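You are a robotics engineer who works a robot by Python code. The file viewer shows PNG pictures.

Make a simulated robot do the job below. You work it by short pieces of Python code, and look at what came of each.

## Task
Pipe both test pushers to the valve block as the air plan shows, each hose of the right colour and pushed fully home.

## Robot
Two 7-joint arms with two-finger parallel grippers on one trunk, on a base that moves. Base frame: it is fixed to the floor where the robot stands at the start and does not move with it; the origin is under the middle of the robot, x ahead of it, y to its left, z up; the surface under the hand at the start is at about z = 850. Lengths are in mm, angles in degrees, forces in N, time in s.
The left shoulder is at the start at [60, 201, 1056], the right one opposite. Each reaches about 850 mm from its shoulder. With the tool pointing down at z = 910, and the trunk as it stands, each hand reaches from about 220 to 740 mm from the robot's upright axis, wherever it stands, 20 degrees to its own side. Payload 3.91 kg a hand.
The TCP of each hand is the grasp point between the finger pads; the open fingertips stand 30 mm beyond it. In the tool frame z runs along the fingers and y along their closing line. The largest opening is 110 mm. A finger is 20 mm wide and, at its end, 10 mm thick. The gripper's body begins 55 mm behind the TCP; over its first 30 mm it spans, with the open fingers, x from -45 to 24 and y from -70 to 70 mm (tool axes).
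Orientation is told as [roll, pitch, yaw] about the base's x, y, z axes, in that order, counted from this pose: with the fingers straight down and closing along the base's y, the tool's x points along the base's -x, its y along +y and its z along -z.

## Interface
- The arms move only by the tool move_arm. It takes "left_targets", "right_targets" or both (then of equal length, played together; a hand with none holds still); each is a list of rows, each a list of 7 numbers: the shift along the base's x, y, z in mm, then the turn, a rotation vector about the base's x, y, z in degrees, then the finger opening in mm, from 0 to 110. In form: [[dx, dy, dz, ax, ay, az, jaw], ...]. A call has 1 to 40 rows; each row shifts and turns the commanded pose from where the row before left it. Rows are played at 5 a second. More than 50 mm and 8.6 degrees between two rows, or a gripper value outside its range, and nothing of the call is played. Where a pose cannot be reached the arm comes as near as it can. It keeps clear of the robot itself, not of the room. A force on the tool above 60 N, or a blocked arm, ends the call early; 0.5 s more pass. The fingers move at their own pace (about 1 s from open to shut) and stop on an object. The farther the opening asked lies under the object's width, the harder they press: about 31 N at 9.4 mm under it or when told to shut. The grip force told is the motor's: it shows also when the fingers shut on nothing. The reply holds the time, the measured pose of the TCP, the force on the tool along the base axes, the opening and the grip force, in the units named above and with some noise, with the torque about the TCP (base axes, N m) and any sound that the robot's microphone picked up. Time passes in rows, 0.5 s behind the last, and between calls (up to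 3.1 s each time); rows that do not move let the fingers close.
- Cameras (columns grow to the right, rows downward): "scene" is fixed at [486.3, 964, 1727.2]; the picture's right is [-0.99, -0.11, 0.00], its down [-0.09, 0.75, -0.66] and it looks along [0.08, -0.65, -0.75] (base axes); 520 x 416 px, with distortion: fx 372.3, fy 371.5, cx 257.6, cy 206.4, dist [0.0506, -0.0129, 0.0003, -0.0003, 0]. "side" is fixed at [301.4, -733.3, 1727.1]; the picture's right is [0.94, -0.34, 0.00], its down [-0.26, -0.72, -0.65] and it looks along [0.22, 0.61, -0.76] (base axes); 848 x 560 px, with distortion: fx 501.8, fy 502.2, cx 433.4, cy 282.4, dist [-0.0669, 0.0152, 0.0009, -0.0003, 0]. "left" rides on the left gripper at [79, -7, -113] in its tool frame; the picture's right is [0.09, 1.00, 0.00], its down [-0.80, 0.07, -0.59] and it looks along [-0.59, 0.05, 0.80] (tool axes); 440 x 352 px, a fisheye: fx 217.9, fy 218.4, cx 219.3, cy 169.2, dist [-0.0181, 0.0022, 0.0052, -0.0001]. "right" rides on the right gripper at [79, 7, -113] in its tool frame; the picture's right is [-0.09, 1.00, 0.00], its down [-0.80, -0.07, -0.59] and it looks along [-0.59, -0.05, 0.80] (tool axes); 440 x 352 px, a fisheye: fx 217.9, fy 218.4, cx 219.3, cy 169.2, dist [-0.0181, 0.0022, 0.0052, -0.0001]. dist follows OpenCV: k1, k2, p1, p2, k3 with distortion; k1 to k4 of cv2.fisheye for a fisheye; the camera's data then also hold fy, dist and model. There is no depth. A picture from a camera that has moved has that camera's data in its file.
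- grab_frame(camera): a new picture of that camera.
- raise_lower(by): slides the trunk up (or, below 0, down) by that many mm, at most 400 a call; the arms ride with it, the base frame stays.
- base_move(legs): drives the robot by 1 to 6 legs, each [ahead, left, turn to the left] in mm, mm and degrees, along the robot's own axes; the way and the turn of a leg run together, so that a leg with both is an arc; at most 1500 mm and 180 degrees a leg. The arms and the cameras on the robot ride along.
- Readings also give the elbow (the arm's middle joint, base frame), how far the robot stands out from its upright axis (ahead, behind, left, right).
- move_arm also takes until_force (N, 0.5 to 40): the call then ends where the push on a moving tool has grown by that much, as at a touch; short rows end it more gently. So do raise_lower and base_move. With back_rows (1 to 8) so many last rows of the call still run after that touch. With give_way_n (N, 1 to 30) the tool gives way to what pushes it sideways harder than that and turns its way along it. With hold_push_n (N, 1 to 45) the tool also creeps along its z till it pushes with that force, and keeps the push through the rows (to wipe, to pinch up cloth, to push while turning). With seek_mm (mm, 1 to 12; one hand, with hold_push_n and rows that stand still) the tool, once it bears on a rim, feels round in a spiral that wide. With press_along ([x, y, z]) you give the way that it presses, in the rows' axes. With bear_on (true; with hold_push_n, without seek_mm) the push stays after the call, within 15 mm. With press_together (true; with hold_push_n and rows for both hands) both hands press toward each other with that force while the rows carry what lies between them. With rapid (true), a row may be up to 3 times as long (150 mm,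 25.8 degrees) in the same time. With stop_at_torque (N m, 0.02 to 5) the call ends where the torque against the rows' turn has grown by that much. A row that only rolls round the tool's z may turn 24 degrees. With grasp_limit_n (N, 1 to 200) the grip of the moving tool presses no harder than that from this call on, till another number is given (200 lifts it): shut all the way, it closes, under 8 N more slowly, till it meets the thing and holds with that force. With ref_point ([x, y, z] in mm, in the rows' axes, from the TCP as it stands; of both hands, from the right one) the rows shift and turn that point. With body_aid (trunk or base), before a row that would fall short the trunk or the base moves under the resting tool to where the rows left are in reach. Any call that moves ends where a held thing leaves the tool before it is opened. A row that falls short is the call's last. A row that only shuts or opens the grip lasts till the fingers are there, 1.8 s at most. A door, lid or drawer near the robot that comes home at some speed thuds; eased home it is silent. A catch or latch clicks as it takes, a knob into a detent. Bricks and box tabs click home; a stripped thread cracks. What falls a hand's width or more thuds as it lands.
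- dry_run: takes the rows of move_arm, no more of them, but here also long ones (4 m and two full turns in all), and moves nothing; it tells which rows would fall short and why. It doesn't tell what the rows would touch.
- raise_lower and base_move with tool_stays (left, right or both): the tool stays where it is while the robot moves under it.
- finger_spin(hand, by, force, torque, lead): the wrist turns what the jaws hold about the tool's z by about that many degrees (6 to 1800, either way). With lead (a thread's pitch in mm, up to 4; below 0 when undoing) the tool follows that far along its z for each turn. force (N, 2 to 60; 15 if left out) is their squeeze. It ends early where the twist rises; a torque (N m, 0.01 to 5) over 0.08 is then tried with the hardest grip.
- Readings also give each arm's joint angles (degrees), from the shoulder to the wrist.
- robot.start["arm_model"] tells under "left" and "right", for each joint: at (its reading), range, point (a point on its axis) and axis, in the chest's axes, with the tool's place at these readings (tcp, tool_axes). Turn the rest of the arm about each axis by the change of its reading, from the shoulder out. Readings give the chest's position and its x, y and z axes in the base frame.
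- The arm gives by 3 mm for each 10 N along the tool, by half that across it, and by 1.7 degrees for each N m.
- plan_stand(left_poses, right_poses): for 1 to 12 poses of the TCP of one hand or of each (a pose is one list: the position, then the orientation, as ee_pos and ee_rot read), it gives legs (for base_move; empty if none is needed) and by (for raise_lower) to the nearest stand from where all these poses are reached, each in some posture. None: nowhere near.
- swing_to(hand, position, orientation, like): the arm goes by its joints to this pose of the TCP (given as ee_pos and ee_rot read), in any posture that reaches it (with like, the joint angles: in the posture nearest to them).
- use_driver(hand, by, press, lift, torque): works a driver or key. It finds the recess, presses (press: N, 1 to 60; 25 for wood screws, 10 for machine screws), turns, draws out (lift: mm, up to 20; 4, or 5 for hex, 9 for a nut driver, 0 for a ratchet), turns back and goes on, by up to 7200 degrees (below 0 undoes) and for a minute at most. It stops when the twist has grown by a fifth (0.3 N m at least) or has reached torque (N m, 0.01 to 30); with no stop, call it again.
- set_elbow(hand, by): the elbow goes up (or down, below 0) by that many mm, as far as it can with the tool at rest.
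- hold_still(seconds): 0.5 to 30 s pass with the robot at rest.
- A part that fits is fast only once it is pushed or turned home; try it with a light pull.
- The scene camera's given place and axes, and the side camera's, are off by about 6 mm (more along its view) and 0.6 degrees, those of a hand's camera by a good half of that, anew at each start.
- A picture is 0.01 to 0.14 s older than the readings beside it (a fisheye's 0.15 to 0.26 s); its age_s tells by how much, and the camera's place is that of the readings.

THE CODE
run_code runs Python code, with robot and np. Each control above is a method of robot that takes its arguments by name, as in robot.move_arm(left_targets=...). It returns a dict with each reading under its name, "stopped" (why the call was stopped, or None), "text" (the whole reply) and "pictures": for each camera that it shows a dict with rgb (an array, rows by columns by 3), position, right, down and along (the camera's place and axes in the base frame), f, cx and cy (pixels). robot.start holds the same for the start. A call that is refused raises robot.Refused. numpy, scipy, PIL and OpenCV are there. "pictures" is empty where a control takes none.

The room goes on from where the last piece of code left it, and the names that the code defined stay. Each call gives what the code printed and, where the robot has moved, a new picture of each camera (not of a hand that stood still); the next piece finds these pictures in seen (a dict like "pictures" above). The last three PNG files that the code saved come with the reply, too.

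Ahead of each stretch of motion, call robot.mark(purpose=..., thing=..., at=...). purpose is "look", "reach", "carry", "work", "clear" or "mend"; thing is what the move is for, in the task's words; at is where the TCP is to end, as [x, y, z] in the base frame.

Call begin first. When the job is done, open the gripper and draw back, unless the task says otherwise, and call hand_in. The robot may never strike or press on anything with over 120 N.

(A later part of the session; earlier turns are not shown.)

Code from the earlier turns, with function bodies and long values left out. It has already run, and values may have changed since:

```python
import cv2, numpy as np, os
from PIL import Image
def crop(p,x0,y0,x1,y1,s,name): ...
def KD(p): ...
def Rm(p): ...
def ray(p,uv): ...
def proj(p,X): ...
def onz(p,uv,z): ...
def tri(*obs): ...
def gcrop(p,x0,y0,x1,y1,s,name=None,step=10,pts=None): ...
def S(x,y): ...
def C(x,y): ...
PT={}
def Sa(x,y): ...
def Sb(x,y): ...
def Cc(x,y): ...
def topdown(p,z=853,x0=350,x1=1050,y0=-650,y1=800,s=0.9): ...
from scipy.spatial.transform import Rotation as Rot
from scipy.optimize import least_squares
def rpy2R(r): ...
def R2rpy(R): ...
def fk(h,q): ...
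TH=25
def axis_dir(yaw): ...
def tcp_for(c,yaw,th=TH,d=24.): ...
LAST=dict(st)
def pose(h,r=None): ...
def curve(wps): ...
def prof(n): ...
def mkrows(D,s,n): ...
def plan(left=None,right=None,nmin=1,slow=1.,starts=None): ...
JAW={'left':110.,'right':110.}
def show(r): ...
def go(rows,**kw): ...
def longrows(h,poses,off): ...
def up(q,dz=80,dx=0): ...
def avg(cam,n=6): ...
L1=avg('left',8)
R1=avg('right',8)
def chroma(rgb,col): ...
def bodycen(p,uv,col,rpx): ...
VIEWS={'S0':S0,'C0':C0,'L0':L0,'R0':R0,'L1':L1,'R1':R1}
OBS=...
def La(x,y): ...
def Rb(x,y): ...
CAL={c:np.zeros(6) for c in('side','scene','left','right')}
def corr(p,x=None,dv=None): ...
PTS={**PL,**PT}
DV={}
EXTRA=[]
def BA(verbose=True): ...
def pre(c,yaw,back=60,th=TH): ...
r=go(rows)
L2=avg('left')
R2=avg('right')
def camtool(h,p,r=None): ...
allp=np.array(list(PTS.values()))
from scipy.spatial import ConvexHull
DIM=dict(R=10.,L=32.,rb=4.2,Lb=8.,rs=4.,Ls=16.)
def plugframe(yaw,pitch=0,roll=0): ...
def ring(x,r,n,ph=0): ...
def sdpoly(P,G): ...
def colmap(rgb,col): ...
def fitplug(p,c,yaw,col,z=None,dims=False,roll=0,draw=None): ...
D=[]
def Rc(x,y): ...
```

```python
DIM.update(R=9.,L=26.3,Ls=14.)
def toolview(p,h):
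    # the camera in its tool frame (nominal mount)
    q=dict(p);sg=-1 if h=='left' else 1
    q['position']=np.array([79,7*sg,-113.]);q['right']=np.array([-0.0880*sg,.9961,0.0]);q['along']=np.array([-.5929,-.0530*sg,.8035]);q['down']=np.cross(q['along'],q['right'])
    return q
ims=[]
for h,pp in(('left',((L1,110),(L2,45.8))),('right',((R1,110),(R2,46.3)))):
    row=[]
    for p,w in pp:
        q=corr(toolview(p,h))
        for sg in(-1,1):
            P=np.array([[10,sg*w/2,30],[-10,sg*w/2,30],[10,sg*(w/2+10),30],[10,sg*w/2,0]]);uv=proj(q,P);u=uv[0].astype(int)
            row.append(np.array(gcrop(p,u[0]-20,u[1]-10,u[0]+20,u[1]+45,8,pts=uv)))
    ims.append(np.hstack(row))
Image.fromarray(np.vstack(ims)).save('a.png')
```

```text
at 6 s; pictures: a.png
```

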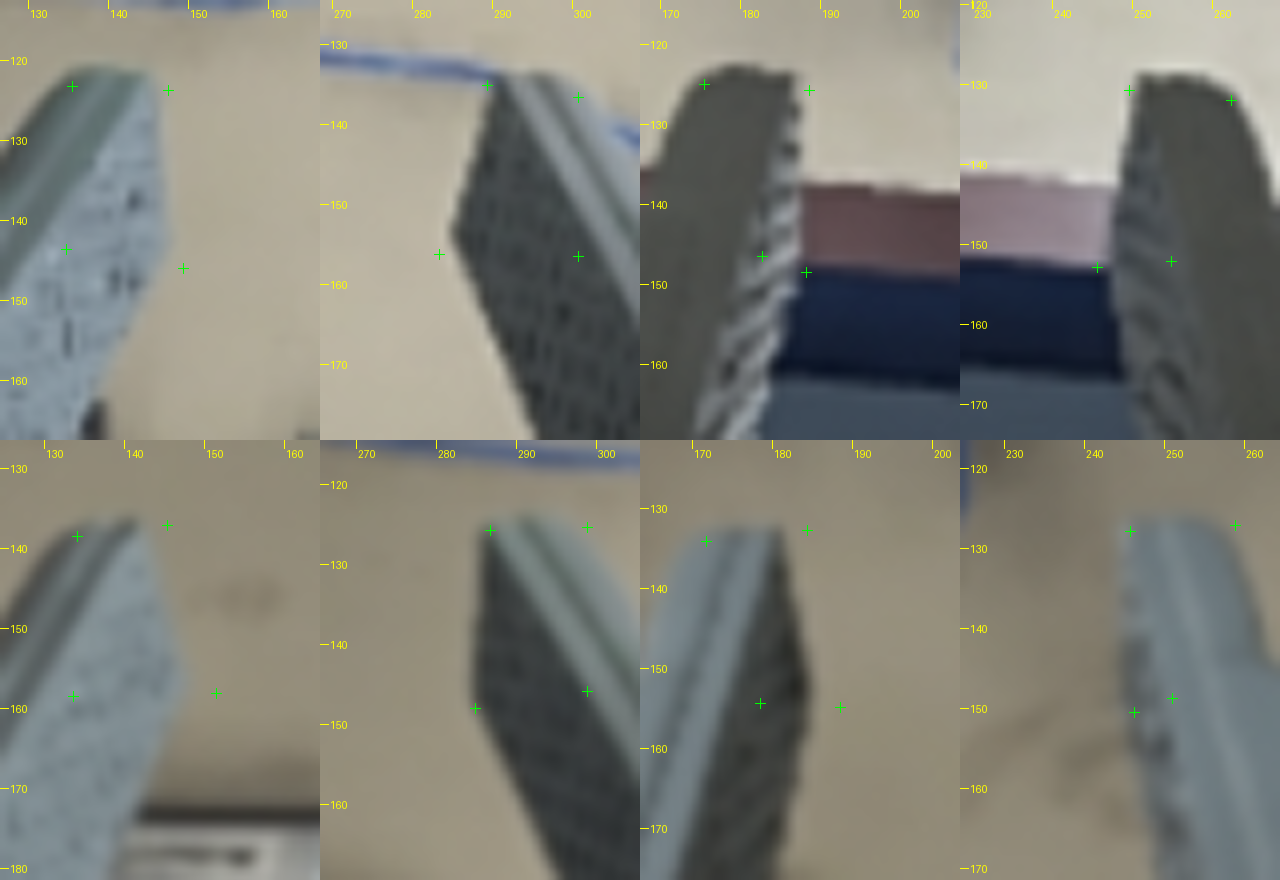

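```python
VIEWS['TL']=toolview(L2,'left');VIEWS['TR']=toolview(R2,'right')
FT={}
for vn,w,sg,bk,fr in(('TL',110,-1,(145.5,121),(147.9,143.7)),('TL',110,1,(290.4,133.5),(284.8,153.9)),('TL',46,-1,(187.1,123.5),(187.9,146.7)),('TL',46,1,(250.9,128.6),(247,150.8)),
   ('TR',110,-1,(141.6,136.1),(148.2,155.9)),('TR',110,1,(286.1,124.5),(284.3,146.4)),('TR',46,-1,(181.1,132.1),(185,153.4)),('TR',46,1,(244.3,126.3),(243.3,147.8))):
    for x,uv in((10,bk),(-10,fr)):
        n=f'f{w}_{sg}_{x}';FT[n]=np.array([x,sg*w/2,30.]);PTS[n]=FT[n].copy();OBS.append((vn,n,np.array(uv),.5))
EXTRA.append(lambda P:np.concatenate([(P[n]-FT[n])/.4 for n in FT]))
BA()
for vn,k,yaw in(('L2','BL_l',86),('R2','BL_r',-95)):
    p=corr(VIEWS[vn],None,DV[vn]);print(k,fitplug(p,PTS[k],yaw,k[0]))
```

```text
side [ 3.91  0.3   4.84 -0.04 -0.08  0.11] [2.68 2.14 2.6  0.1  0.13 0.12]
scene [ 2.18  1.32  3.07  0.06 -0.03  0.55] [2.55 2.43 2.37 0.11 0.13 0.13]
left [ 1.52  1.31 -1.95  0.43  0.22  0.21] [0.39 0.44 0.71 0.13 0.1  0.09]
right [ 2.82 -0.06 -3.2   0.26 -0.53 -0.01] [0.38 0.4  0.74 0.11 0.1  0.08]
BL_l [674.9 675.7 857.7] [0.8 1.2 0.9]
BL_r [600.5  51.5 857.7] [0.7 0.8 0.9]
BR_l [457.9 250.6 857.5] [0.7 0.7 0.9]
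BR_r [ 406.  -367.9  857.5] [1.  1.3 0.9]
Lin [805.6 259.  909.5] [0.9 1.  0.9]
Lout [817.2 373.5 909.6] [0.9 1.  0.9]
RL_l [531.3 622.1 857.6] [0.9 1.  0.9]
RL_r [464.5 -12.3 857.5] [0.7 0.7 0.9]
RR_l [540.7 126.5 857.4] [0.6 0.7 0.9]
RR_r [ 466.7 -484.2  857.5] [1.2 1.5 0.9]
Rin [ 760.2 -168.3  909.5] [1.  1.1 0.9]
Rout [ 747.8 -282.7  909.7] [1.1 1.2 0.9]
V1 [789.2 104.9 909.6] [0.9 0.8 0.9]
V2 [784.7  65.2 909.6] [0.9 0.8 0.9]
V3 [780.7  25.  909.6] [0.9 0.9 0.9]
V4 [776.6 -14.7 909.6] [0.9 0.9 0.9]
f110_-1_-10 [ -9.6 -55.4  30.1] [0.3 0.3 0.4]
f110_-1_10 [ 10.1 -55.7  29.8] [0.3 0.4 0.4]
f110_1_-10 [-9.7 55.4 30. ] [0.3 0.3 0.4]
f110_1_10 [ 9.9 55.3 29.9] [0.3 0.3 0.4]
f46_-1_-10 [-10.  -23.2  29.9] [0.3 0.3 0.4]
f46_-1_10 [  9.8 -23.6  29.8] [0.3 0.3 0.4]
f46_1_-10 [-9.6 23.1 30.2] [0.4 0.3 0.4]
f46_1_10 [10.  23.4 29.9] [0.3 0.3 0.4]
S0 16 rms 0.13 max BL_r 0.34 [0.]
C0 16 rms 0.15 max RR_l 0.35 [0.]
L0 5 rms 0.22 max RR_l 0.54 [ 0.3   0.3   0.2  -0.    0.03 -0.01]
R0 7 rms 0.17 max RL_r 0.36 [ 0.89  0.31  0.06 -0.06  0.06  0.02]
L1 11 rms 0.14 max Rin 0.31 [-0.1  -0.16  0.88  0.02  0.02  0.02]
R1 14 rms 0.15 max RR_r 0.28 [-0.9  -0.64  0.73  0.03 -0.02  0.02]
L2 2 rms 0.2 max BL_l 0.37 [ 0.17 -1.49 -1.32  0.05  0.01 -0.  ]
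R2 7 rms 0.14 max RR_l 0.3 [-0.42  2.18 -0.67 -0.05 -0.04 -0.02]
TL 8 rms 0.33 max f46_1_-10 0.77 [0.]
TR 8 rms 0.47 max f46_-1_-10 0.88 [0.]
BL_l (array([674.87496839, 676.17629736, 857.68340048]), np.float64(83.7553256648229), array([ 8.9, 26.2,  2.2]), 0.038)
BL_r (array([600.37141097,  51.08475706, 857.7399121 ]), np.float64(-97.60794608787276), array([ 9. , 26.4, -1.2]), 0.041)
at 6 s; pictures: none, as the robot has not moved
```

```python
def tcp_from_cam(h,p):
    # true TCP pose that belongs to a (corrected) hand camera pose
    t=corr(toolview(p,h));R=Rm(p).T@Rm(t)
    return p['position']-R@t['position'],R2rpy(R)
def grasp_tcp(c,yaw,th=TH):
    tipmid=np.array(c)+axis_dir(yaw)*(-0.5)+[0,0,-2.3]
    return tipmid-30*rpy2R([0,-th,yaw])[:,2]
CMD={}
for h,vn in(('left','L2'),('right','R2')):
    CMD[h]=tcp_from_cam(h,corr(VIEWS[vn],None,DV[vn]));print(h,CMD[h],pose(h))
CMD['left']=(CMD['left'][0],np.array([0.15,-25.05,86.]));CMD['right']=(CMD['right'][0],np.array([0.,-25.05,-95.]))
def mv(left=None,right=None,nmin=1,slow=1.,tail=None,**kw):
    rows=plan(left,right,nmin,slow,starts=CMD)
    if tail:
        for k in rows:
            for t in tail: rows[k].append(list(t[k[:-8]]) if isinstance(t,dict) else list(t))
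    return play(rows,**kw)
def play(rows,**kw):
    r=go(rows,**kw)
    for h in('left','right'):
        if h+'_targets' in rows:
            p,R=CMD[h][0].copy(),rpy2R(CMD[h][1])
            for w in rows[h+'_targets']: p=p+w[:3];R=Rot.from_rotvec(np.radians(w[3:6])).as_matrix()@R
            CMD[h]=(p,R2rpy(R))
            print('  cmd',h,CMD[h][0].round(1),CMD[h][1].round(1),'read-cmd',(pose(h)[0]-p).round(1))
    return r
gl=grasp_tcp([674.9,676.0,857.7],83.7);gr=grasp_tcp([600.4,51.2,857.7],-97.4)
print(gl,gr)
robot.mark(purpose='reach',thing='blue hose for valve 3 and left pusher (both plugs)',at=gl.round().tolist())
r=mv(left=[(gl,[0,-TH,83.7],36)],right=[(gr,[0,-TH,-97.4],36)],nmin=5)
```

```text
left (array([672.31533031, 638.36985522, 930.63301815]), array([  0.30425166, -25.07053235,  86.051168  ])) (array([673. , 639.4, 930.5]), array([  0.4, -25.1,  86. ]))
right (array([602.29725413,  83.54896448, 927.8242142 ]), array([ -0.22699408, -25.04488238, -94.88207925])) (array([602.3,  82.3, 929.9]), array([  0. , -25.1, -95. ]))
[673.45386113 662.90103799 882.58923361] [602.09733893  64.26878587 882.58923361]
t 8.4 stopped None
  left [675.2, 663.8, 883.3] [-0.1, -25.0, 83.9] F [-0.1, -0.3, -0.3] T [-0.01, 0.0, -0.02] w 36.8 0.0 q [20.2, 47.3, -17.5, 66.9, -34.3, 45.5, 74.0]
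  right [600.7, 64.6, 883.8] [-0.3, -25.0, -97.1] F [0.3, 0.0, 0.1] T [-0.01, -0.01, 0.04] w 35.4 0.1 q [-45.0, 61.6, -21.7, 83.3, -18.5, 65.6, 139.5]
   ["left joints allow a turn about the tool's z of: [260.0, -140.0]", "right joints allow a turn about the tool's z of: [80.0, -340.0]"]
  cmd left [673.5 662.9 882.6] [  0.  -25.   83.7] read-cmd [1.7 0.9 0.7]
  cmd right [602.1  64.3 882.6] [  0.  -25.  -97.4] read-cmd [-1.4  0.3  1.2]
at 8 s; pictures: scene, right, left, side
```

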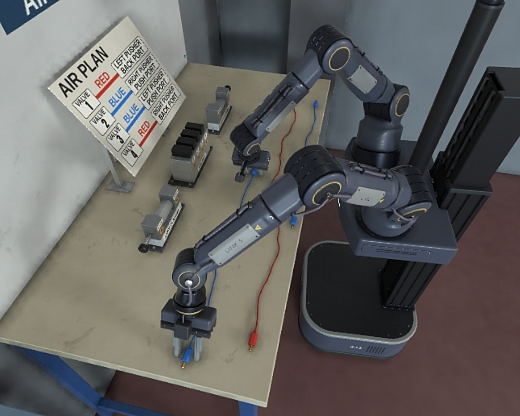

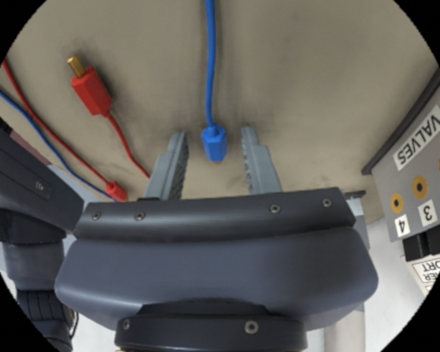

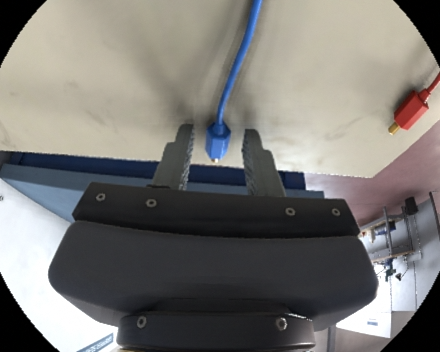

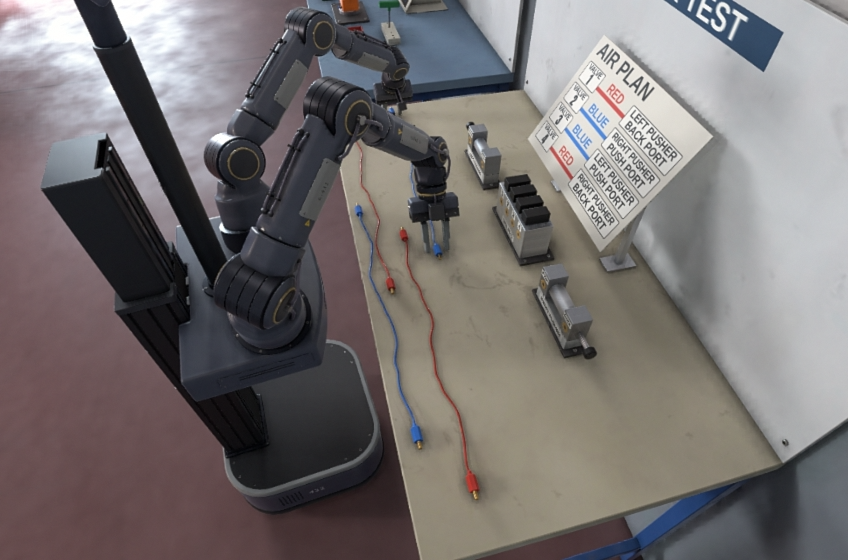

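```python
def atpose(p,h,pos,rpy):
    t=corr(toolview(p,h));R=rpy2R(rpy);q=dict(t)
    q['position']=np.array(pos)+R@t['position']
    for k in('right','down','along'): q[k]=R@t[k]
    return q
def handview(p,h,th=TH): return atpose(p,h,[0,0,0],[0,-th,0])
L3=avg('left',4);R3=avg('right',4);D=[]
for h,p in(('left',L3),('right',R3)):
    print(h,fitplug(handview(p,h),np.array([13.2,0,-24.9]),0,'B',dims=True,draw=D),tcp_from_cam(h,corr(p)))
for vn,p,ks in(('L3',L3,(('BL_l',84),('RL_l',84))),('R3',R3,(('BL_r',-97),('RR_l',84)))):
    VIEWS[vn]=p;q=corr(p)
    for k,yaw in ks:
        f=fitplug(q,PTS[k],yaw,k[0]);OBS.append((vn,k,proj(q,f[0]),.4));print(k,f)
Image.fromarray(np.hstack(D)).save('a.png')
gcrop(R3,360,130,440,250,6,'b.png',pts=proj(corr(R3),np.array([PTS['V3'],PTS['V4']])))
```

```text
left (array([ 13.6766814 ,  -0.77983264, -24.9       ]), np.float64(0.07485600983927357), array([ 8.7, 26.8,  3.2]), 0.046) (array([673.47784934, 663.15363939, 883.3436817 ]), array([ -0.1687214 , -24.94615504,  84.12552545]))
right (array([ 12.8937028 ,   0.41443261, -24.9       ]), np.float64(-0.12634186715511822), array([ 8.9, 26.8, -2.2]), 0.056) (array([601.64675621,  63.00143729, 882.75254441]), array([ -0.29681971, -24.92519027, -97.09359576]))
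BL_l (array([675.81098798, 677.70009675, 857.68340048]), np.float64(84.10128763135486), array([ 8.8, 26.5,  3. ]), 0.05)
RL_l (array([531.79937156, 623.45329808, 857.59348992]), np.float64(86.05347808988411), array([ 8.7, 26.6, -1. ]), 0.086)
BL_r (array([600.3095068 ,  50.04350396, 857.7399121 ]), np.float64(-97.21153770904746), array([ 9. , 26.5, -3.4]), 0.058)
RR_l (array([540.41006835, 125.1649724 , 857.39458377]), np.float64(83.43198688525669), array([ 8.9, 26.4,  0.3]), 0.045)
at 8 s; pictures: a.png, b.png
```

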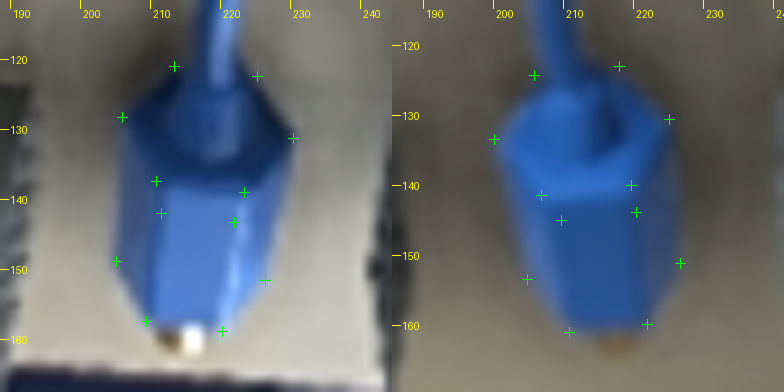

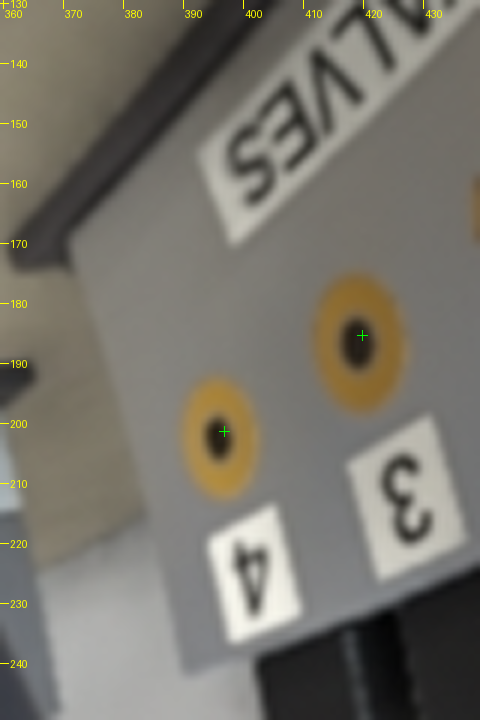

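```python
for k,(x,y) in dict(V3=(357,344),V4=(218,438)).items(): OBS.append(('R3',k,np.array((360+x/6-.5,130+y/6-.5)),.25))
BA(False)
def shut(hs=('left','right')): return play({h+'_targets':[[0,0,0,0,0,0,0.]] for h in hs})
r=shut()
L4=avg('left',4);R4=avg('right',4)
Image.fromarray(np.hstack([np.array(gcrop(p,180,100,255,180,8)) for p in(L4,R4)])).save('a.png')
```

```text
t 9.2 stopped None
  left [675.2, 663.8, 882.9] [0.0, -24.9, 83.5] F [0.2, -0.4, -0.6] T [0.02, 0.01, 0.0] w 16.6 31.2 q [20.3, 47.3, -17.3, 67.0, -34.3, 45.3, 73.5]
  right [600.7, 64.3, 884.3] [0.2, -25.0, -97.3] F [0.1, 0.1, -0.6] T [0.01, -0.02, 0.02] w 16.4 30.9 q [-45.3, 61.4, -21.9, 83.6, -18.7, 65.2, 139.8]
   ["left joints allow a turn about the tool's z of: [260.0, -140.0]", "right joints allow a turn about the tool's z of: [80.0, -340.0]"]
  cmd left [673.5 662.9 882.6] [  0.  -25.   83.7] read-cmd [1.7 0.9 0.3]
  cmd right [602.1  64.3 882.6] [  0.  -25.  -97.4] read-cmd [-1.4  0.   1.7]
at 9 s; pictures: scene, right, left, side, a.png
```

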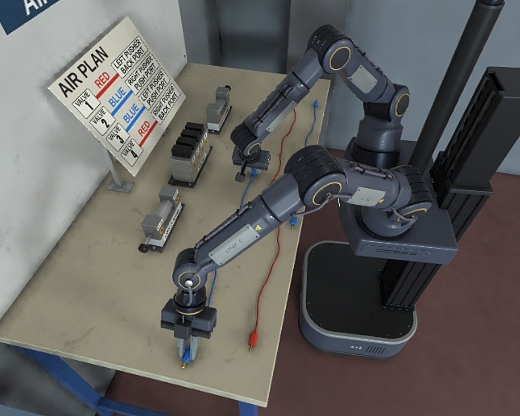

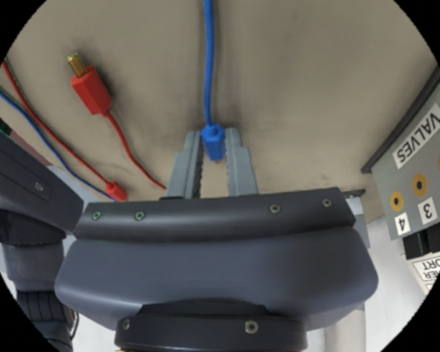

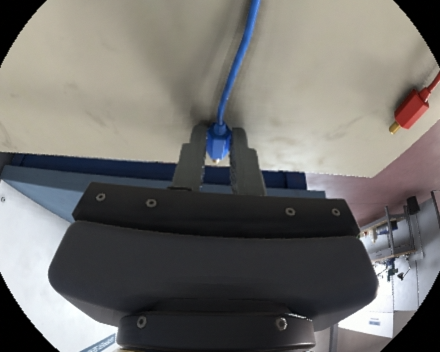

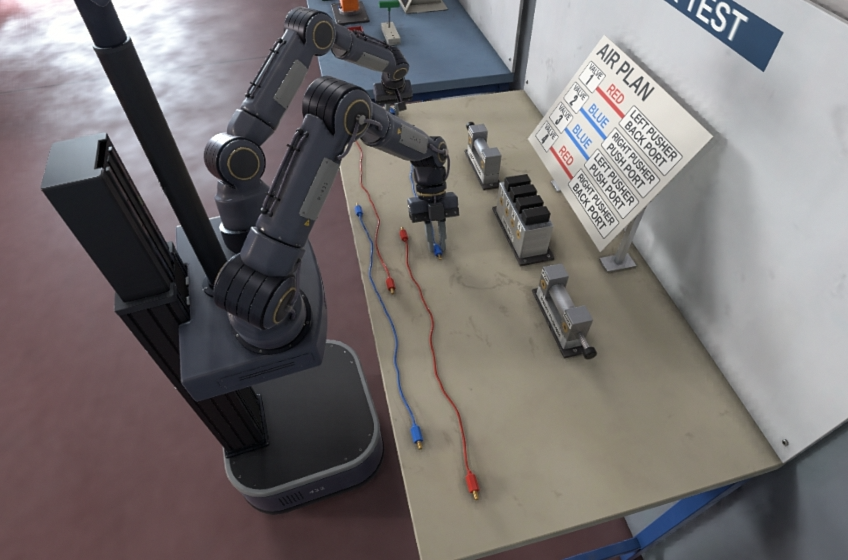

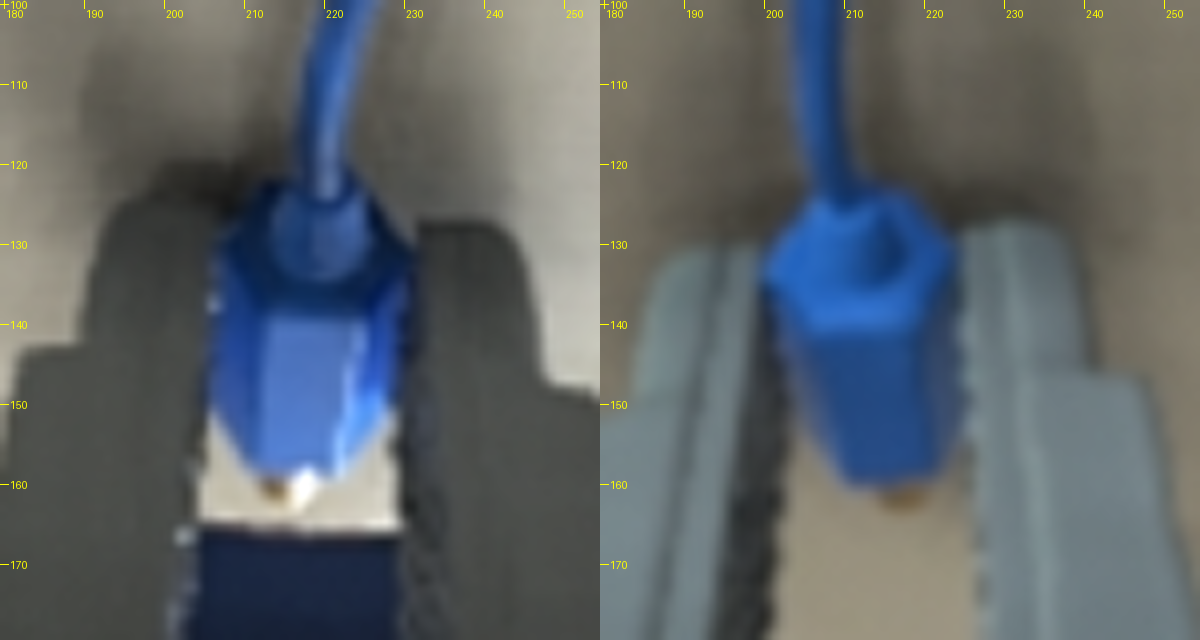

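```python
YP=-6.1;AX=axis_dir(YP);LAT=axis_dir(YP+90);UP=np.array([0,0,1.])
TIP=40.3;DROP=24.9
def port_tcp(k,gap,above=0): return PTS[k]-AX*(TIP+gap)+UP*(DROP+above)
OR=[0,-TH,YP]
tl=port_tcp('Lin',28,28);tr=port_tcp('V3',28,28)
rows=plan(left=[(CMD['left'][0]+[0,-22,40],[0,-TH,78],0),(tl,OR,0)],right=[(CMD['right'][0]+[6,-2,40],[0,-TH,-86],0),(tr,OR,0)],slow=1.25,starts=CMD)
for k in rows:
    for w in rows[k]: w[6]=0.
print(len(rows['left_targets']),robot.dry_run(**rows)['text'])
JAW.update(left=0.,right=0.)
robot.mark(purpose='carry',thing='blue hose to valve 3 and left pusher push port',at=tl.round().tolist())
r=play(rows)
```

```text
16 every row is in reach
t 13.6 stopped None
  left [737.5, 266.1, 962.5] [-0.2, -24.9, -5.8] F [0.1, -0.3, 0.4] T [0.0, -0.02, -0.01] w 16.6 31.0 q [1.0, 37.2, 10.3, 90.1, -43.6, 36.6, 27.6]
  right [712.3, 32.7, 964.4] [0.0, -25.1, -6.2] F [-0.6, -0.7, 1.5] T [-0.02, 0.0, -0.03] w 16.6 31.2 q [-25.7, 42.6, -4.6, 90.2, -44.1, 39.4, 57.5]
   ["left joints allow a turn about the tool's z of: [210.0, -220.0]", "right joints allow a turn about the tool's z of: [190.0, -240.0]"]
  cmd left [737.8 266.  963.2] [  0.  -25.   -6.1] read-cmd [-0.3  0.1 -0.7]
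  cmd right [712.6  32.  963.2] [  0.  -25.   -6.1] read-cmd [-0.3  0.7  1.2]
at 14 s; pictures: scene, right, left, side
```

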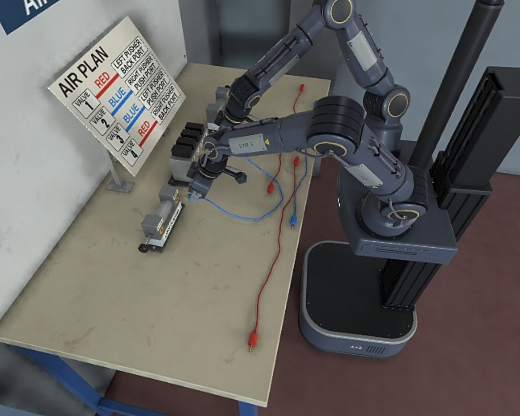

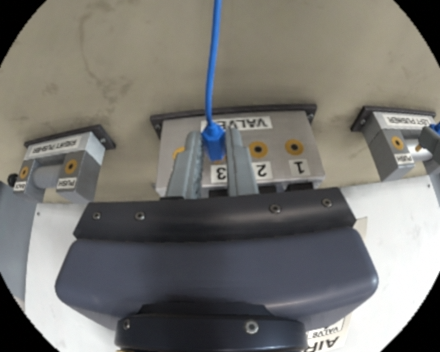

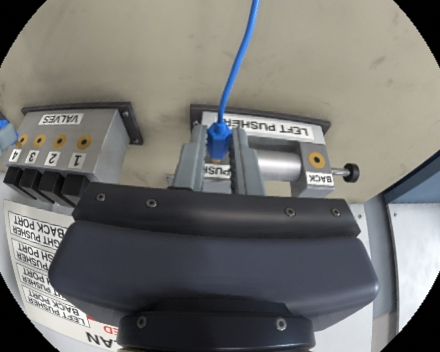

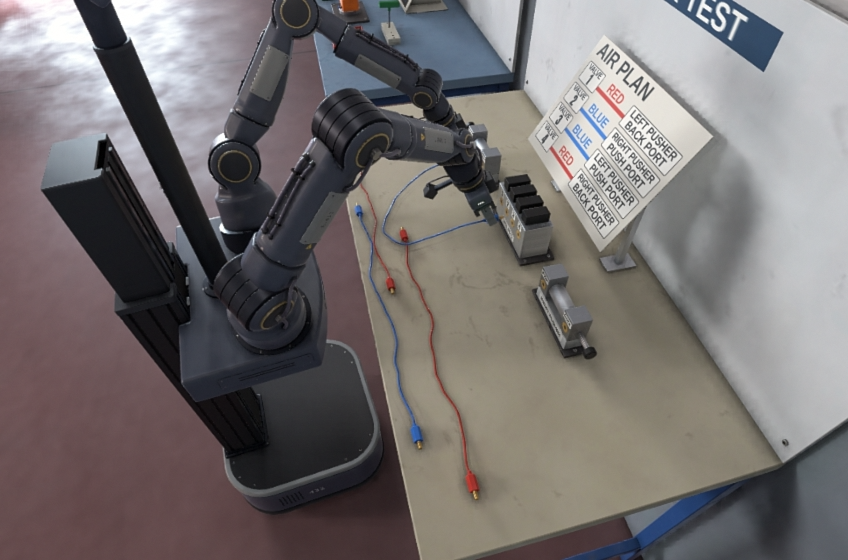

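```python
L5=avg('left',4);R5=avg('right',4);S5=avg('side',3);C5=avg('scene',3)
def portcen(p,uv,rpx):
    # centre of a port's dark bore
    s=8;w=int(rpx*1.2+3);u0,v0=int(round(uv[0])),int(round(uv[1]))
    im=cv2.copyMakeBorder(p['rgb'],w,w,w,w,cv2.BORDER_REPLICATE)[v0:v0+2*w+1,u0:u0+2*w+1]
    f=cv2.resize(im,None,fx=s,fy=s,interpolation=cv2.INTER_CUBIC).astype(float)[...,0]
    yy,xx=np.mgrid[:f.shape[0],:f.shape[1]];c=np.array([(w+.5)*s]*2)
    g=cv2.GaussianBlur(f,(0,0),s*.8);near=np.hypot(xx-c[0],yy-c[1])<rpx*s*.55
    j,i=np.unravel_index(np.argmin(np.where(near,g,999)),g.shape);c=np.array([i,j],float)
    for it in range(3):
        d=np.hypot(xx-c[0],yy-c[1]);ringv=np.median(f[(d>rpx*s*.55)&(d<rpx*s*.72)]);lo=f[d<rpx*s*.2].min()
        wt=np.clip((ringv*.7+lo*.3-f),0,None)*(d<rpx*s*.6);c=np.array([(wt*xx).sum(),(wt*yy).sum()])/wt.sum()
    return (c+.5)/s-.5+[u0-w,v0-w]
def addports(vn,p,ks,add=True):
    VIEWS[vn]=p;q=corr(p);out=[]
    for k in ks:
        uv=proj(q,PTS[k]);c=portcen(p,uv,11*p['f']/np.linalg.norm(PTS[k]-q['position']));out.append(c);print(vn,k,c.round(1),(c-uv).round(1))
        if add: OBS.append((vn,k,c,.25))
    return out
a=addports('L5',L5,['Lout','V1','V2','V3','V4']);b=addports('R5',R5,['Lin','V1','V2','Rin','Rout'])
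Image.fromarray(np.vstack([np.array(gcrop(L5,0,90,440,200,3,step=20,pts=a)),np.array(gcrop(R5,0,90,440,210,3,step=20,pts=b))])).save('a.png')
BA(False)
for k in PT: print(k,PTS[k].round(1))
print({c:CAL[c].round(2) for c in CAL},DV['L5'].round(1),DV['R5'].round(1))
for h,vn in(('left','L5'),('right','R5')): print(h,tcp_from_cam(h,corr(VIEWS[vn],None,DV[vn])),CMD[h])
from skimage.morphology import skeletonize
```

```text
L5 Lout [316.4 159.4] [-0.   0.3]
L5 V1 [ 83.5 141.7] [-0.7  0. ]
L5 V2 [ 59.2 140.7] [-0.6  0.1]
L5 V3 [ 38.8 140.1] [-0.5 -0.1]
L5 V4 [ 21.6 139.8] [-0.6 -0. ]
R5 Lin [397.1 142.5] [-0.   0.4]
R5 V1 [294.  146.8] [-0.7  0.6]
R5 V2 [257.7 148.9] [-1.   0.6]
R5 Rin [ 70.3 166.1] [-1.5  0.4]
R5 Rout [ 23.7 171.8] [-0.9  0.2]
Lout [817.3 373.  910.5]
Lin [805.5 258.5 910.5]
V1 [788.8 104.3 910.5]
V2 [784.4  64.5 910.5]
V3 [780.2  24.4 910.5]
V4 [776.  -15.3 910.5]
Rin [ 759.3 -169.1  910.5]
Rout [ 746.9 -283.2  910.6]
{'side': array([ 2.63,  1.1 ,  4.68, -0.08, -0.13,  0.08]), 'scene': array([ 2.51,  1.34,  2.52,  0.04, -0.02,  0.44]), 'left': array([ 1.6 ,  1.22, -2.38,  0.48,  0.26,  0.18]), 'right': array([ 2.82, -0.03, -3.62,  0.26, -0.52, -0.05])} [ 0.2  0.  -0.2  0.  -0.  -0. ] [ 0.3  0.6 -0.6  0.  -0.  -0. ]
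left (array([737.5606532 , 265.62732255, 962.75984881]), array([ -0.18335322, -24.86378231,  -5.86312573])) (array([737.77333031, 266.02385522, 963.15101815]), array([  0.0008591 , -24.99994147,  -6.09891114]))
right (array([711.91593339,  30.60835656, 962.81830821]), array([ -0.02288722, -25.05634949,  -6.30477268])) (array([712.63825413,  31.95496448, 963.2412142 ]), array([  0.0006283 , -25.00063735,  -6.10726565]))
Traceback (most recent call last):
  File "code20", line 27, in <module>
    from skimage.morphology import skeletonize
ModuleNotFoundError: No module named 'skimage'
at 14 s; pictures: a.png
```

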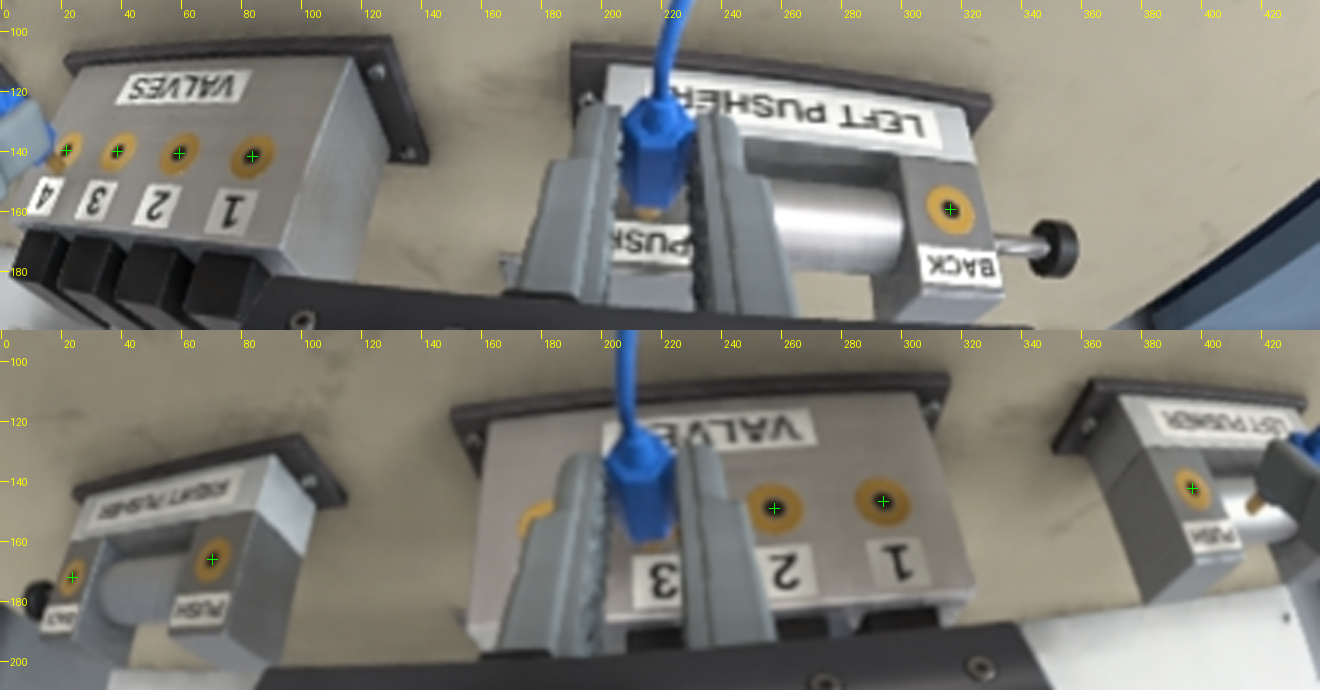

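```python
from scipy.ndimage import map_coordinates, gaussian_filter
def ridge(p,col):
    f=p['rgb'].astype(float)
    c=(f[...,2]-f[...,0]) if col=='B' else f[...,0]-f[...,1]
    return c-cv2.medianBlur(np.clip(c+128,0,255).astype(np.uint8),11).astype(float)+128
def volume(ps,col,xr,yr,zr,thr=14):
    X,Y,Z=np.meshgrid(np.arange(*xr,2.),np.arange(*yr,2.),np.arange(*zr,2.),indexing='ij');P=np.c_[X.ravel(),Y.ravel(),Z.ravel()]
    v=np.full(len(P),1e3)
    for p in ps:
        uv=proj(corr(p),P);v=np.minimum(v,map_coordinates(ridge(p,col),[uv[:,1],uv[:,0]],order=1))
    return P[v>thr],v[v>thr]
P,v=volume([S5,C5],'B',(470,720),(0,300),(850,950),22)
for y in range(30,290,20):
    m=(abs(P[:,1]-y)<3)
    if m.any(): print(y,P[m][np.argmax(v[m])],v[m].max().round())
Image.fromarray(np.hstack([np.array(gcrop(S5,350,150,510,290,4)),np.array(gcrop(C5,170,110,330,250,4))])).save('b.png')
```

```text
50 [628.  52. 908.] 40.0
70 [566.  72. 880.] 49.0
90 [528.  90. 864.] 38.0
110 [514. 110. 860.] 41.0
130 [508. 128. 854.] 42.0
150 [500. 152. 852.] 33.0
170 [500. 168. 850.] 37.0
190 [510. 190. 850.] 36.0
210 [522. 212. 852.] 39.0
230 [532. 228. 850.] 36.0
250 [554. 252. 860.] 39.0
270 [568. 268. 860.] 31.0
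at 14 s; pictures: b.png
```

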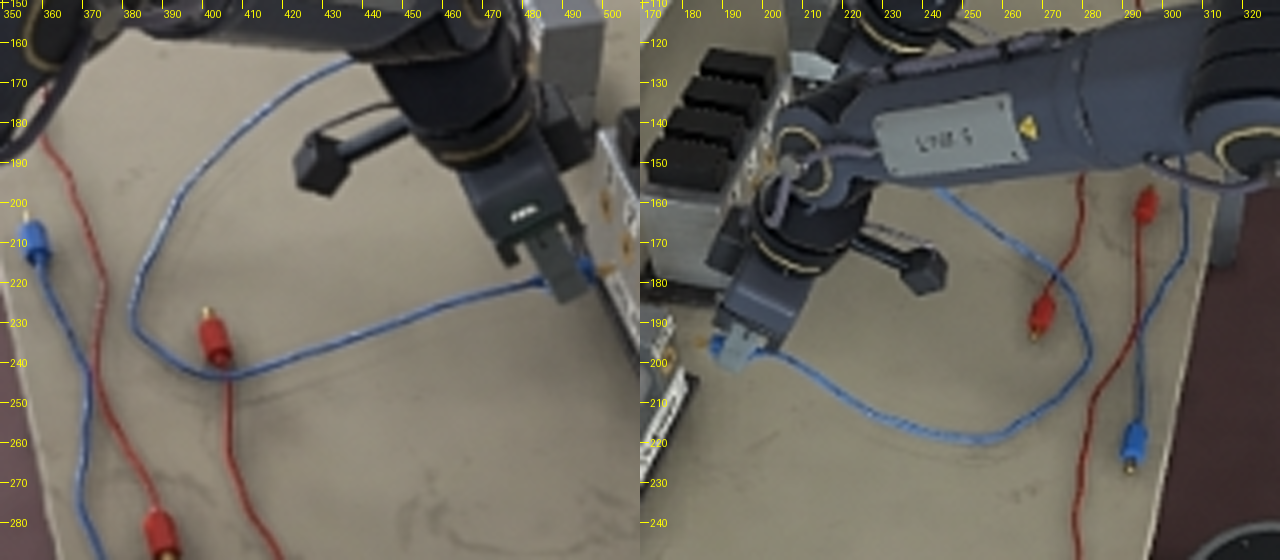

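```python
def sync(h,vn):
    p,r_=tcp_from_cam(h,corr(VIEWS[vn],None,DV[vn]));CMD[h]=(p,CMD[h][1])
sync('left','L5');sync('right','R5')
robot.mark(purpose='carry',thing='blue hose to valve 3 and left pusher push port',at=port_tcp('Lin',4).round().tolist())
r=mv(left=[(port_tcp('Lin',14,5),OR,0),(port_tcp('Lin',4),OR,0)],right=[(port_tcp('V3',14,5),OR,0),(port_tcp('V3',4),OR,0)],nmin=5)
L6=avg('left',4);R6=avg('right',4)
def plugpts(h):
    c=CMD[h][0]-UP*DROP
    return np.array([c+AX*TIP,c+AX*(TIP-14)])
def view_check(Lp,Rp,kl,kr,name='a.png'):
    ims=[]
    for p,h,k,o,ko in((Lp,'left',kl,'right',kr),(Rp,'right',kr,'left',kl)):
        q=atpose(p,h,*CMD[h]);row=[]
        for hh,kk in((h,k),(o,ko)):
            uv=proj(q,np.r_[[PTS[kk]],plugpts(hh)]);u=uv[0].astype(int)
            x0=int(np.clip(u[0]-32,0,440-64));y0=int(np.clip(u[1]-34,0,352-56))
            row.append(np.array(gcrop(p,x0,y0,x0+64,y0+56,9,pts=uv)))
        ims.append(np.hstack(row))
    Image.fromarray(np.vstack(ims)).save(name)
view_check(L6,R6,'Lin','V3')
```

```text
t 14.9 stopped None
  left [761.3, 264.2, 936.2] [-0.2, -24.9, -5.8] F [0.2, -0.4, -0.2] T [0.02, -0.01, 0.0] w 16.6 30.7 q [2.1, 43.0, 10.7, 85.4, -45.7, 35.6, 28.1]
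  right [735.8, 30.2, 935.1] [0.0, -25.1, -6.2] F [-1.2, 0.1, -0.2] T [0.0, 0.01, -0.02] w 16.6 31.1 q [-23.5, 47.8, -5.0, 85.9, -44.2, 37.4, 56.3]
   ["left joints allow a turn about the tool's z of: [210.0, -220.0]", "right joints allow a turn about the tool's z of: [190.0, -240.0]"]
  cmd left [761.4 263.2 935.4] [  0.  -25.   -6.1] read-cmd [-0.1  1.   0.8]
  cmd right [736.1  29.1 935.4] [  0.  -25.   -6.1] read-cmd [-0.3  1.1 -0.3]
at 15 s; pictures: scene, right, left, side, a.png
```

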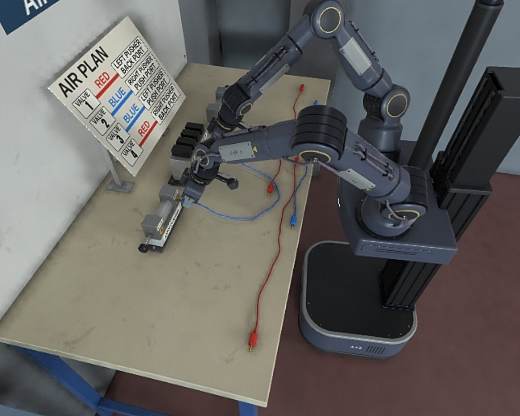

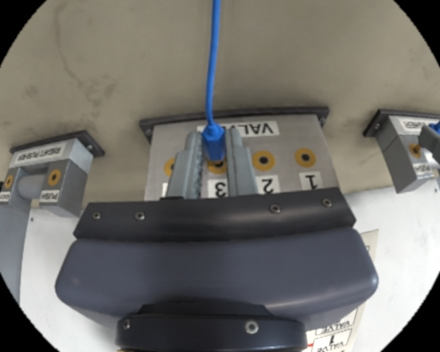

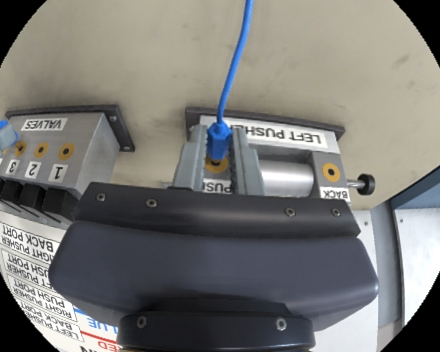

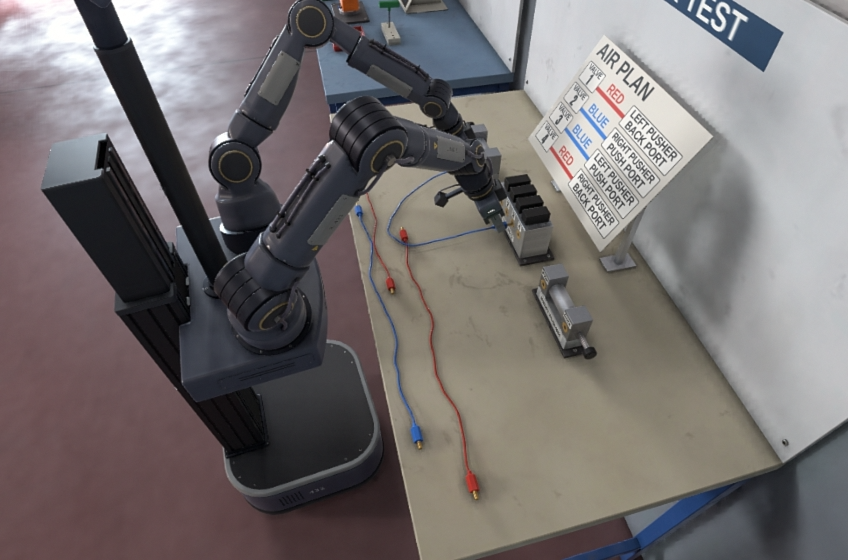

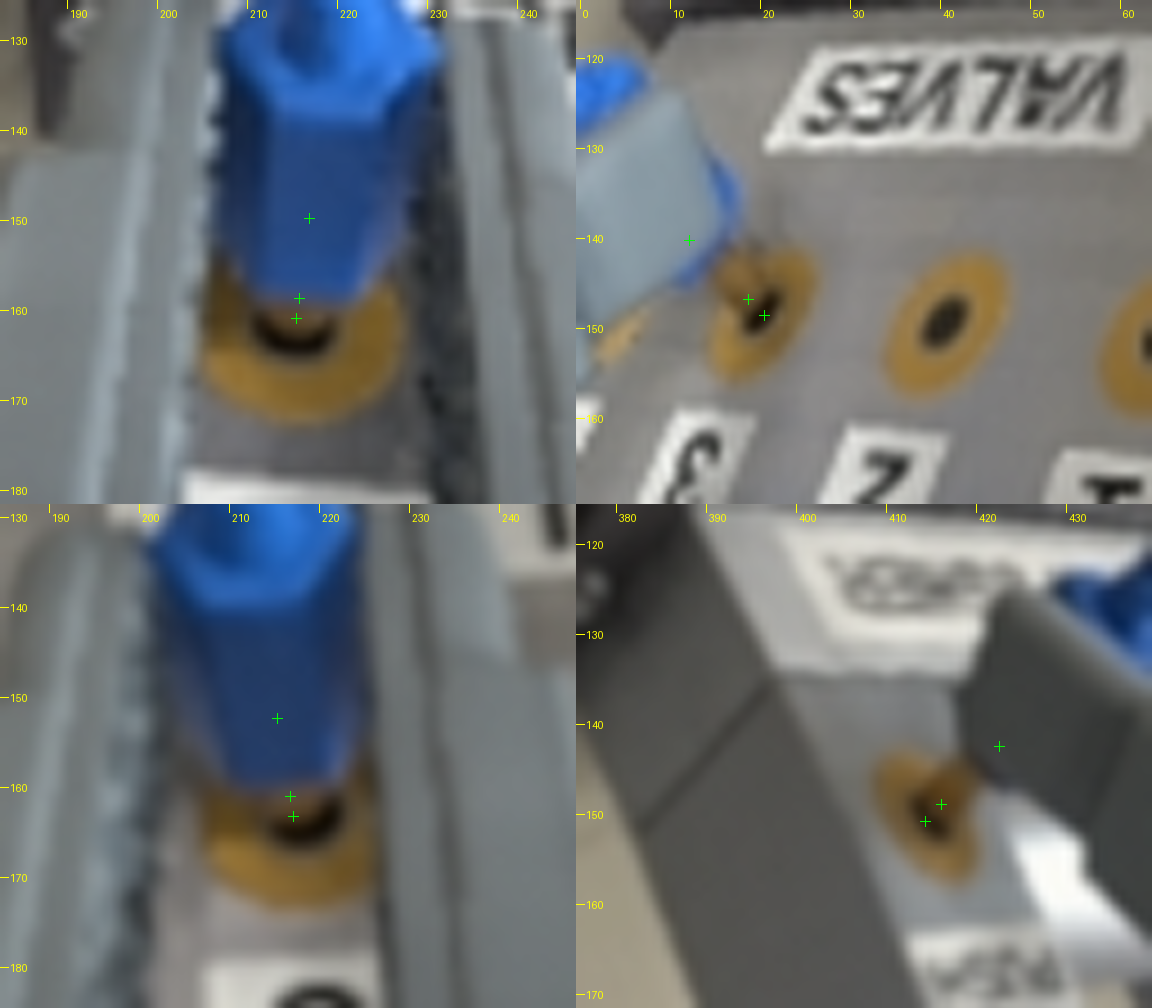

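```python
def axrows(d,n,jaw=0.,dz=0.): return [list(AX*d/n+UP*dz/n)+[0,0,0,jaw] for i in range(n)]
def depth(h,k): return round(float(np.dot(pose(h)[0]-PTS[k],AX)+TIP),1)
def report(kl,kr):
    for h,k in(('left',kl),('right',kr)):
        if k is None: continue
        d=pose(h)[0]-PTS[k];F=np.array(LAST[h+'_ft_force'])
        print('  ',h,k,'depth',depth(h,k),'lat',round(d@LAT,1),'dz',round(d[2]-DROP,1),'F ax/lat/z',round(F@AX,1),round(F@LAT,1),F[2])
robot.mark(purpose='work',thing='blue hose plugs into valve 3 and left pusher push port',at=port_tcp('Lin',-14).round().tolist())
r=play({'left_targets':axrows(16,6),'right_targets':axrows(16,6)},until_force=8)
report('Lin','V3')
```

```text
t 16.2 stopped stopped in row 4 (right hand): the force on the tool changed by as much as was asked; the commanded pose now lies on the row's line, as far along as the tool got
  left [766.5, 263.2, 936.4] [-0.2, -25.1, -5.8] F [1.0, -0.9, 2.0] T [0.0, -0.09, 0.01] w 16.6 31.6 q [2.0, 43.5, 10.8, 84.4, -45.5, 35.9, 27.7]
  right [737.8, 30.6, 936.3] [-0.3, -24.2, -6.2] F [-3.5, 0.0, -0.3] T [0.0, 0.09, -0.05] w 16.6 31.0 q [-22.9, 48.3, -4.3, 84.6, -43.3, 38.8, 54.9]
   ["left joints allow a turn about the tool's z of: [210.0, -220.0]", "right joints allow a turn about the tool's z of: [190.0, -240.0]", "stopped in row 4 (right hand): the force on the tool changed by as much as was asked; the commanded pose now lies on the row's line, as far along as the tool got"]
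  cmd left [777.3 261.5 935.4] [  0.  -25.   -6.1] read-cmd [-10.8   1.7   1. ]
  cmd right [752.   27.4 935.4] [  0.  -25.   -6.1] read-cmd [-14.2   3.2   0.9]
   left Lin depth 1.1 lat 0.5 dz 1.0 F ax/lat/z 1.1 -0.8 2.0
   right V3 depth -2.5 lat 1.6 dz 0.9 F ax/lat/z -3.5 -0.4 -0.3
at 16 s; pictures: scene, left, side
```

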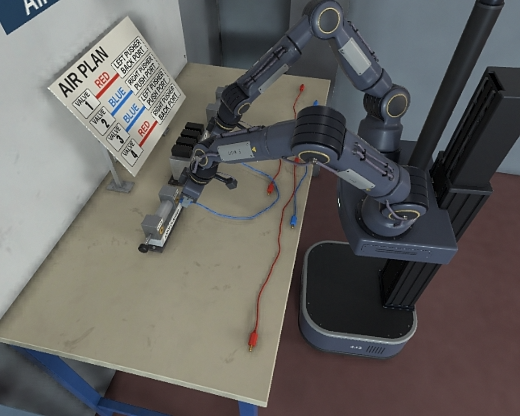

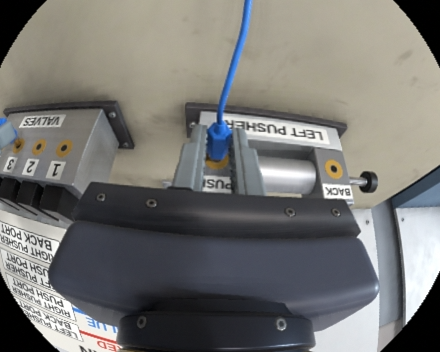

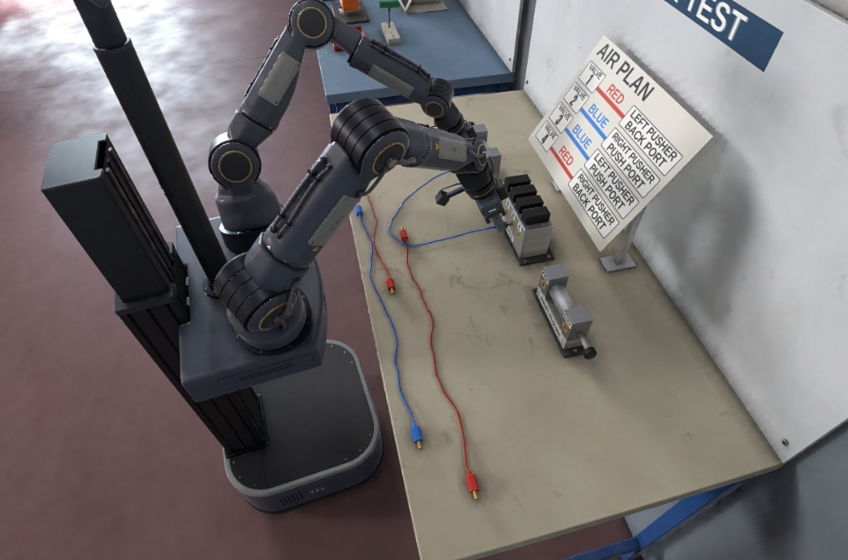

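```python
L7=avg('left',4);R7=avg('right',4)
for h,p in(('left',L7),('right',R7)): print(h,tcp_from_cam(h,corr(p)))
CMD['left']=(port_tcp('Lin',-1),np.array(OR,float));CMD['right']=(port_tcp('V3',1),np.array(OR,float))
view_check(L7,R7,'Lin','V3')
Image.fromarray(np.hstack([np.array(gcrop(p,195,115,240,180,9)) for p in(R4,R6,R7)])).save('b.png')
```

```text
left (array([765.22765272, 263.77349167, 936.06744629]), array([ -0.26718725, -25.01048953,  -5.75309563]))
right (array([737.2335018 ,  29.72922336, 935.90326407]), array([ -0.28874033, -24.17842407,  -6.18300588]))
at 16 s; pictures: a.png, b.png
```

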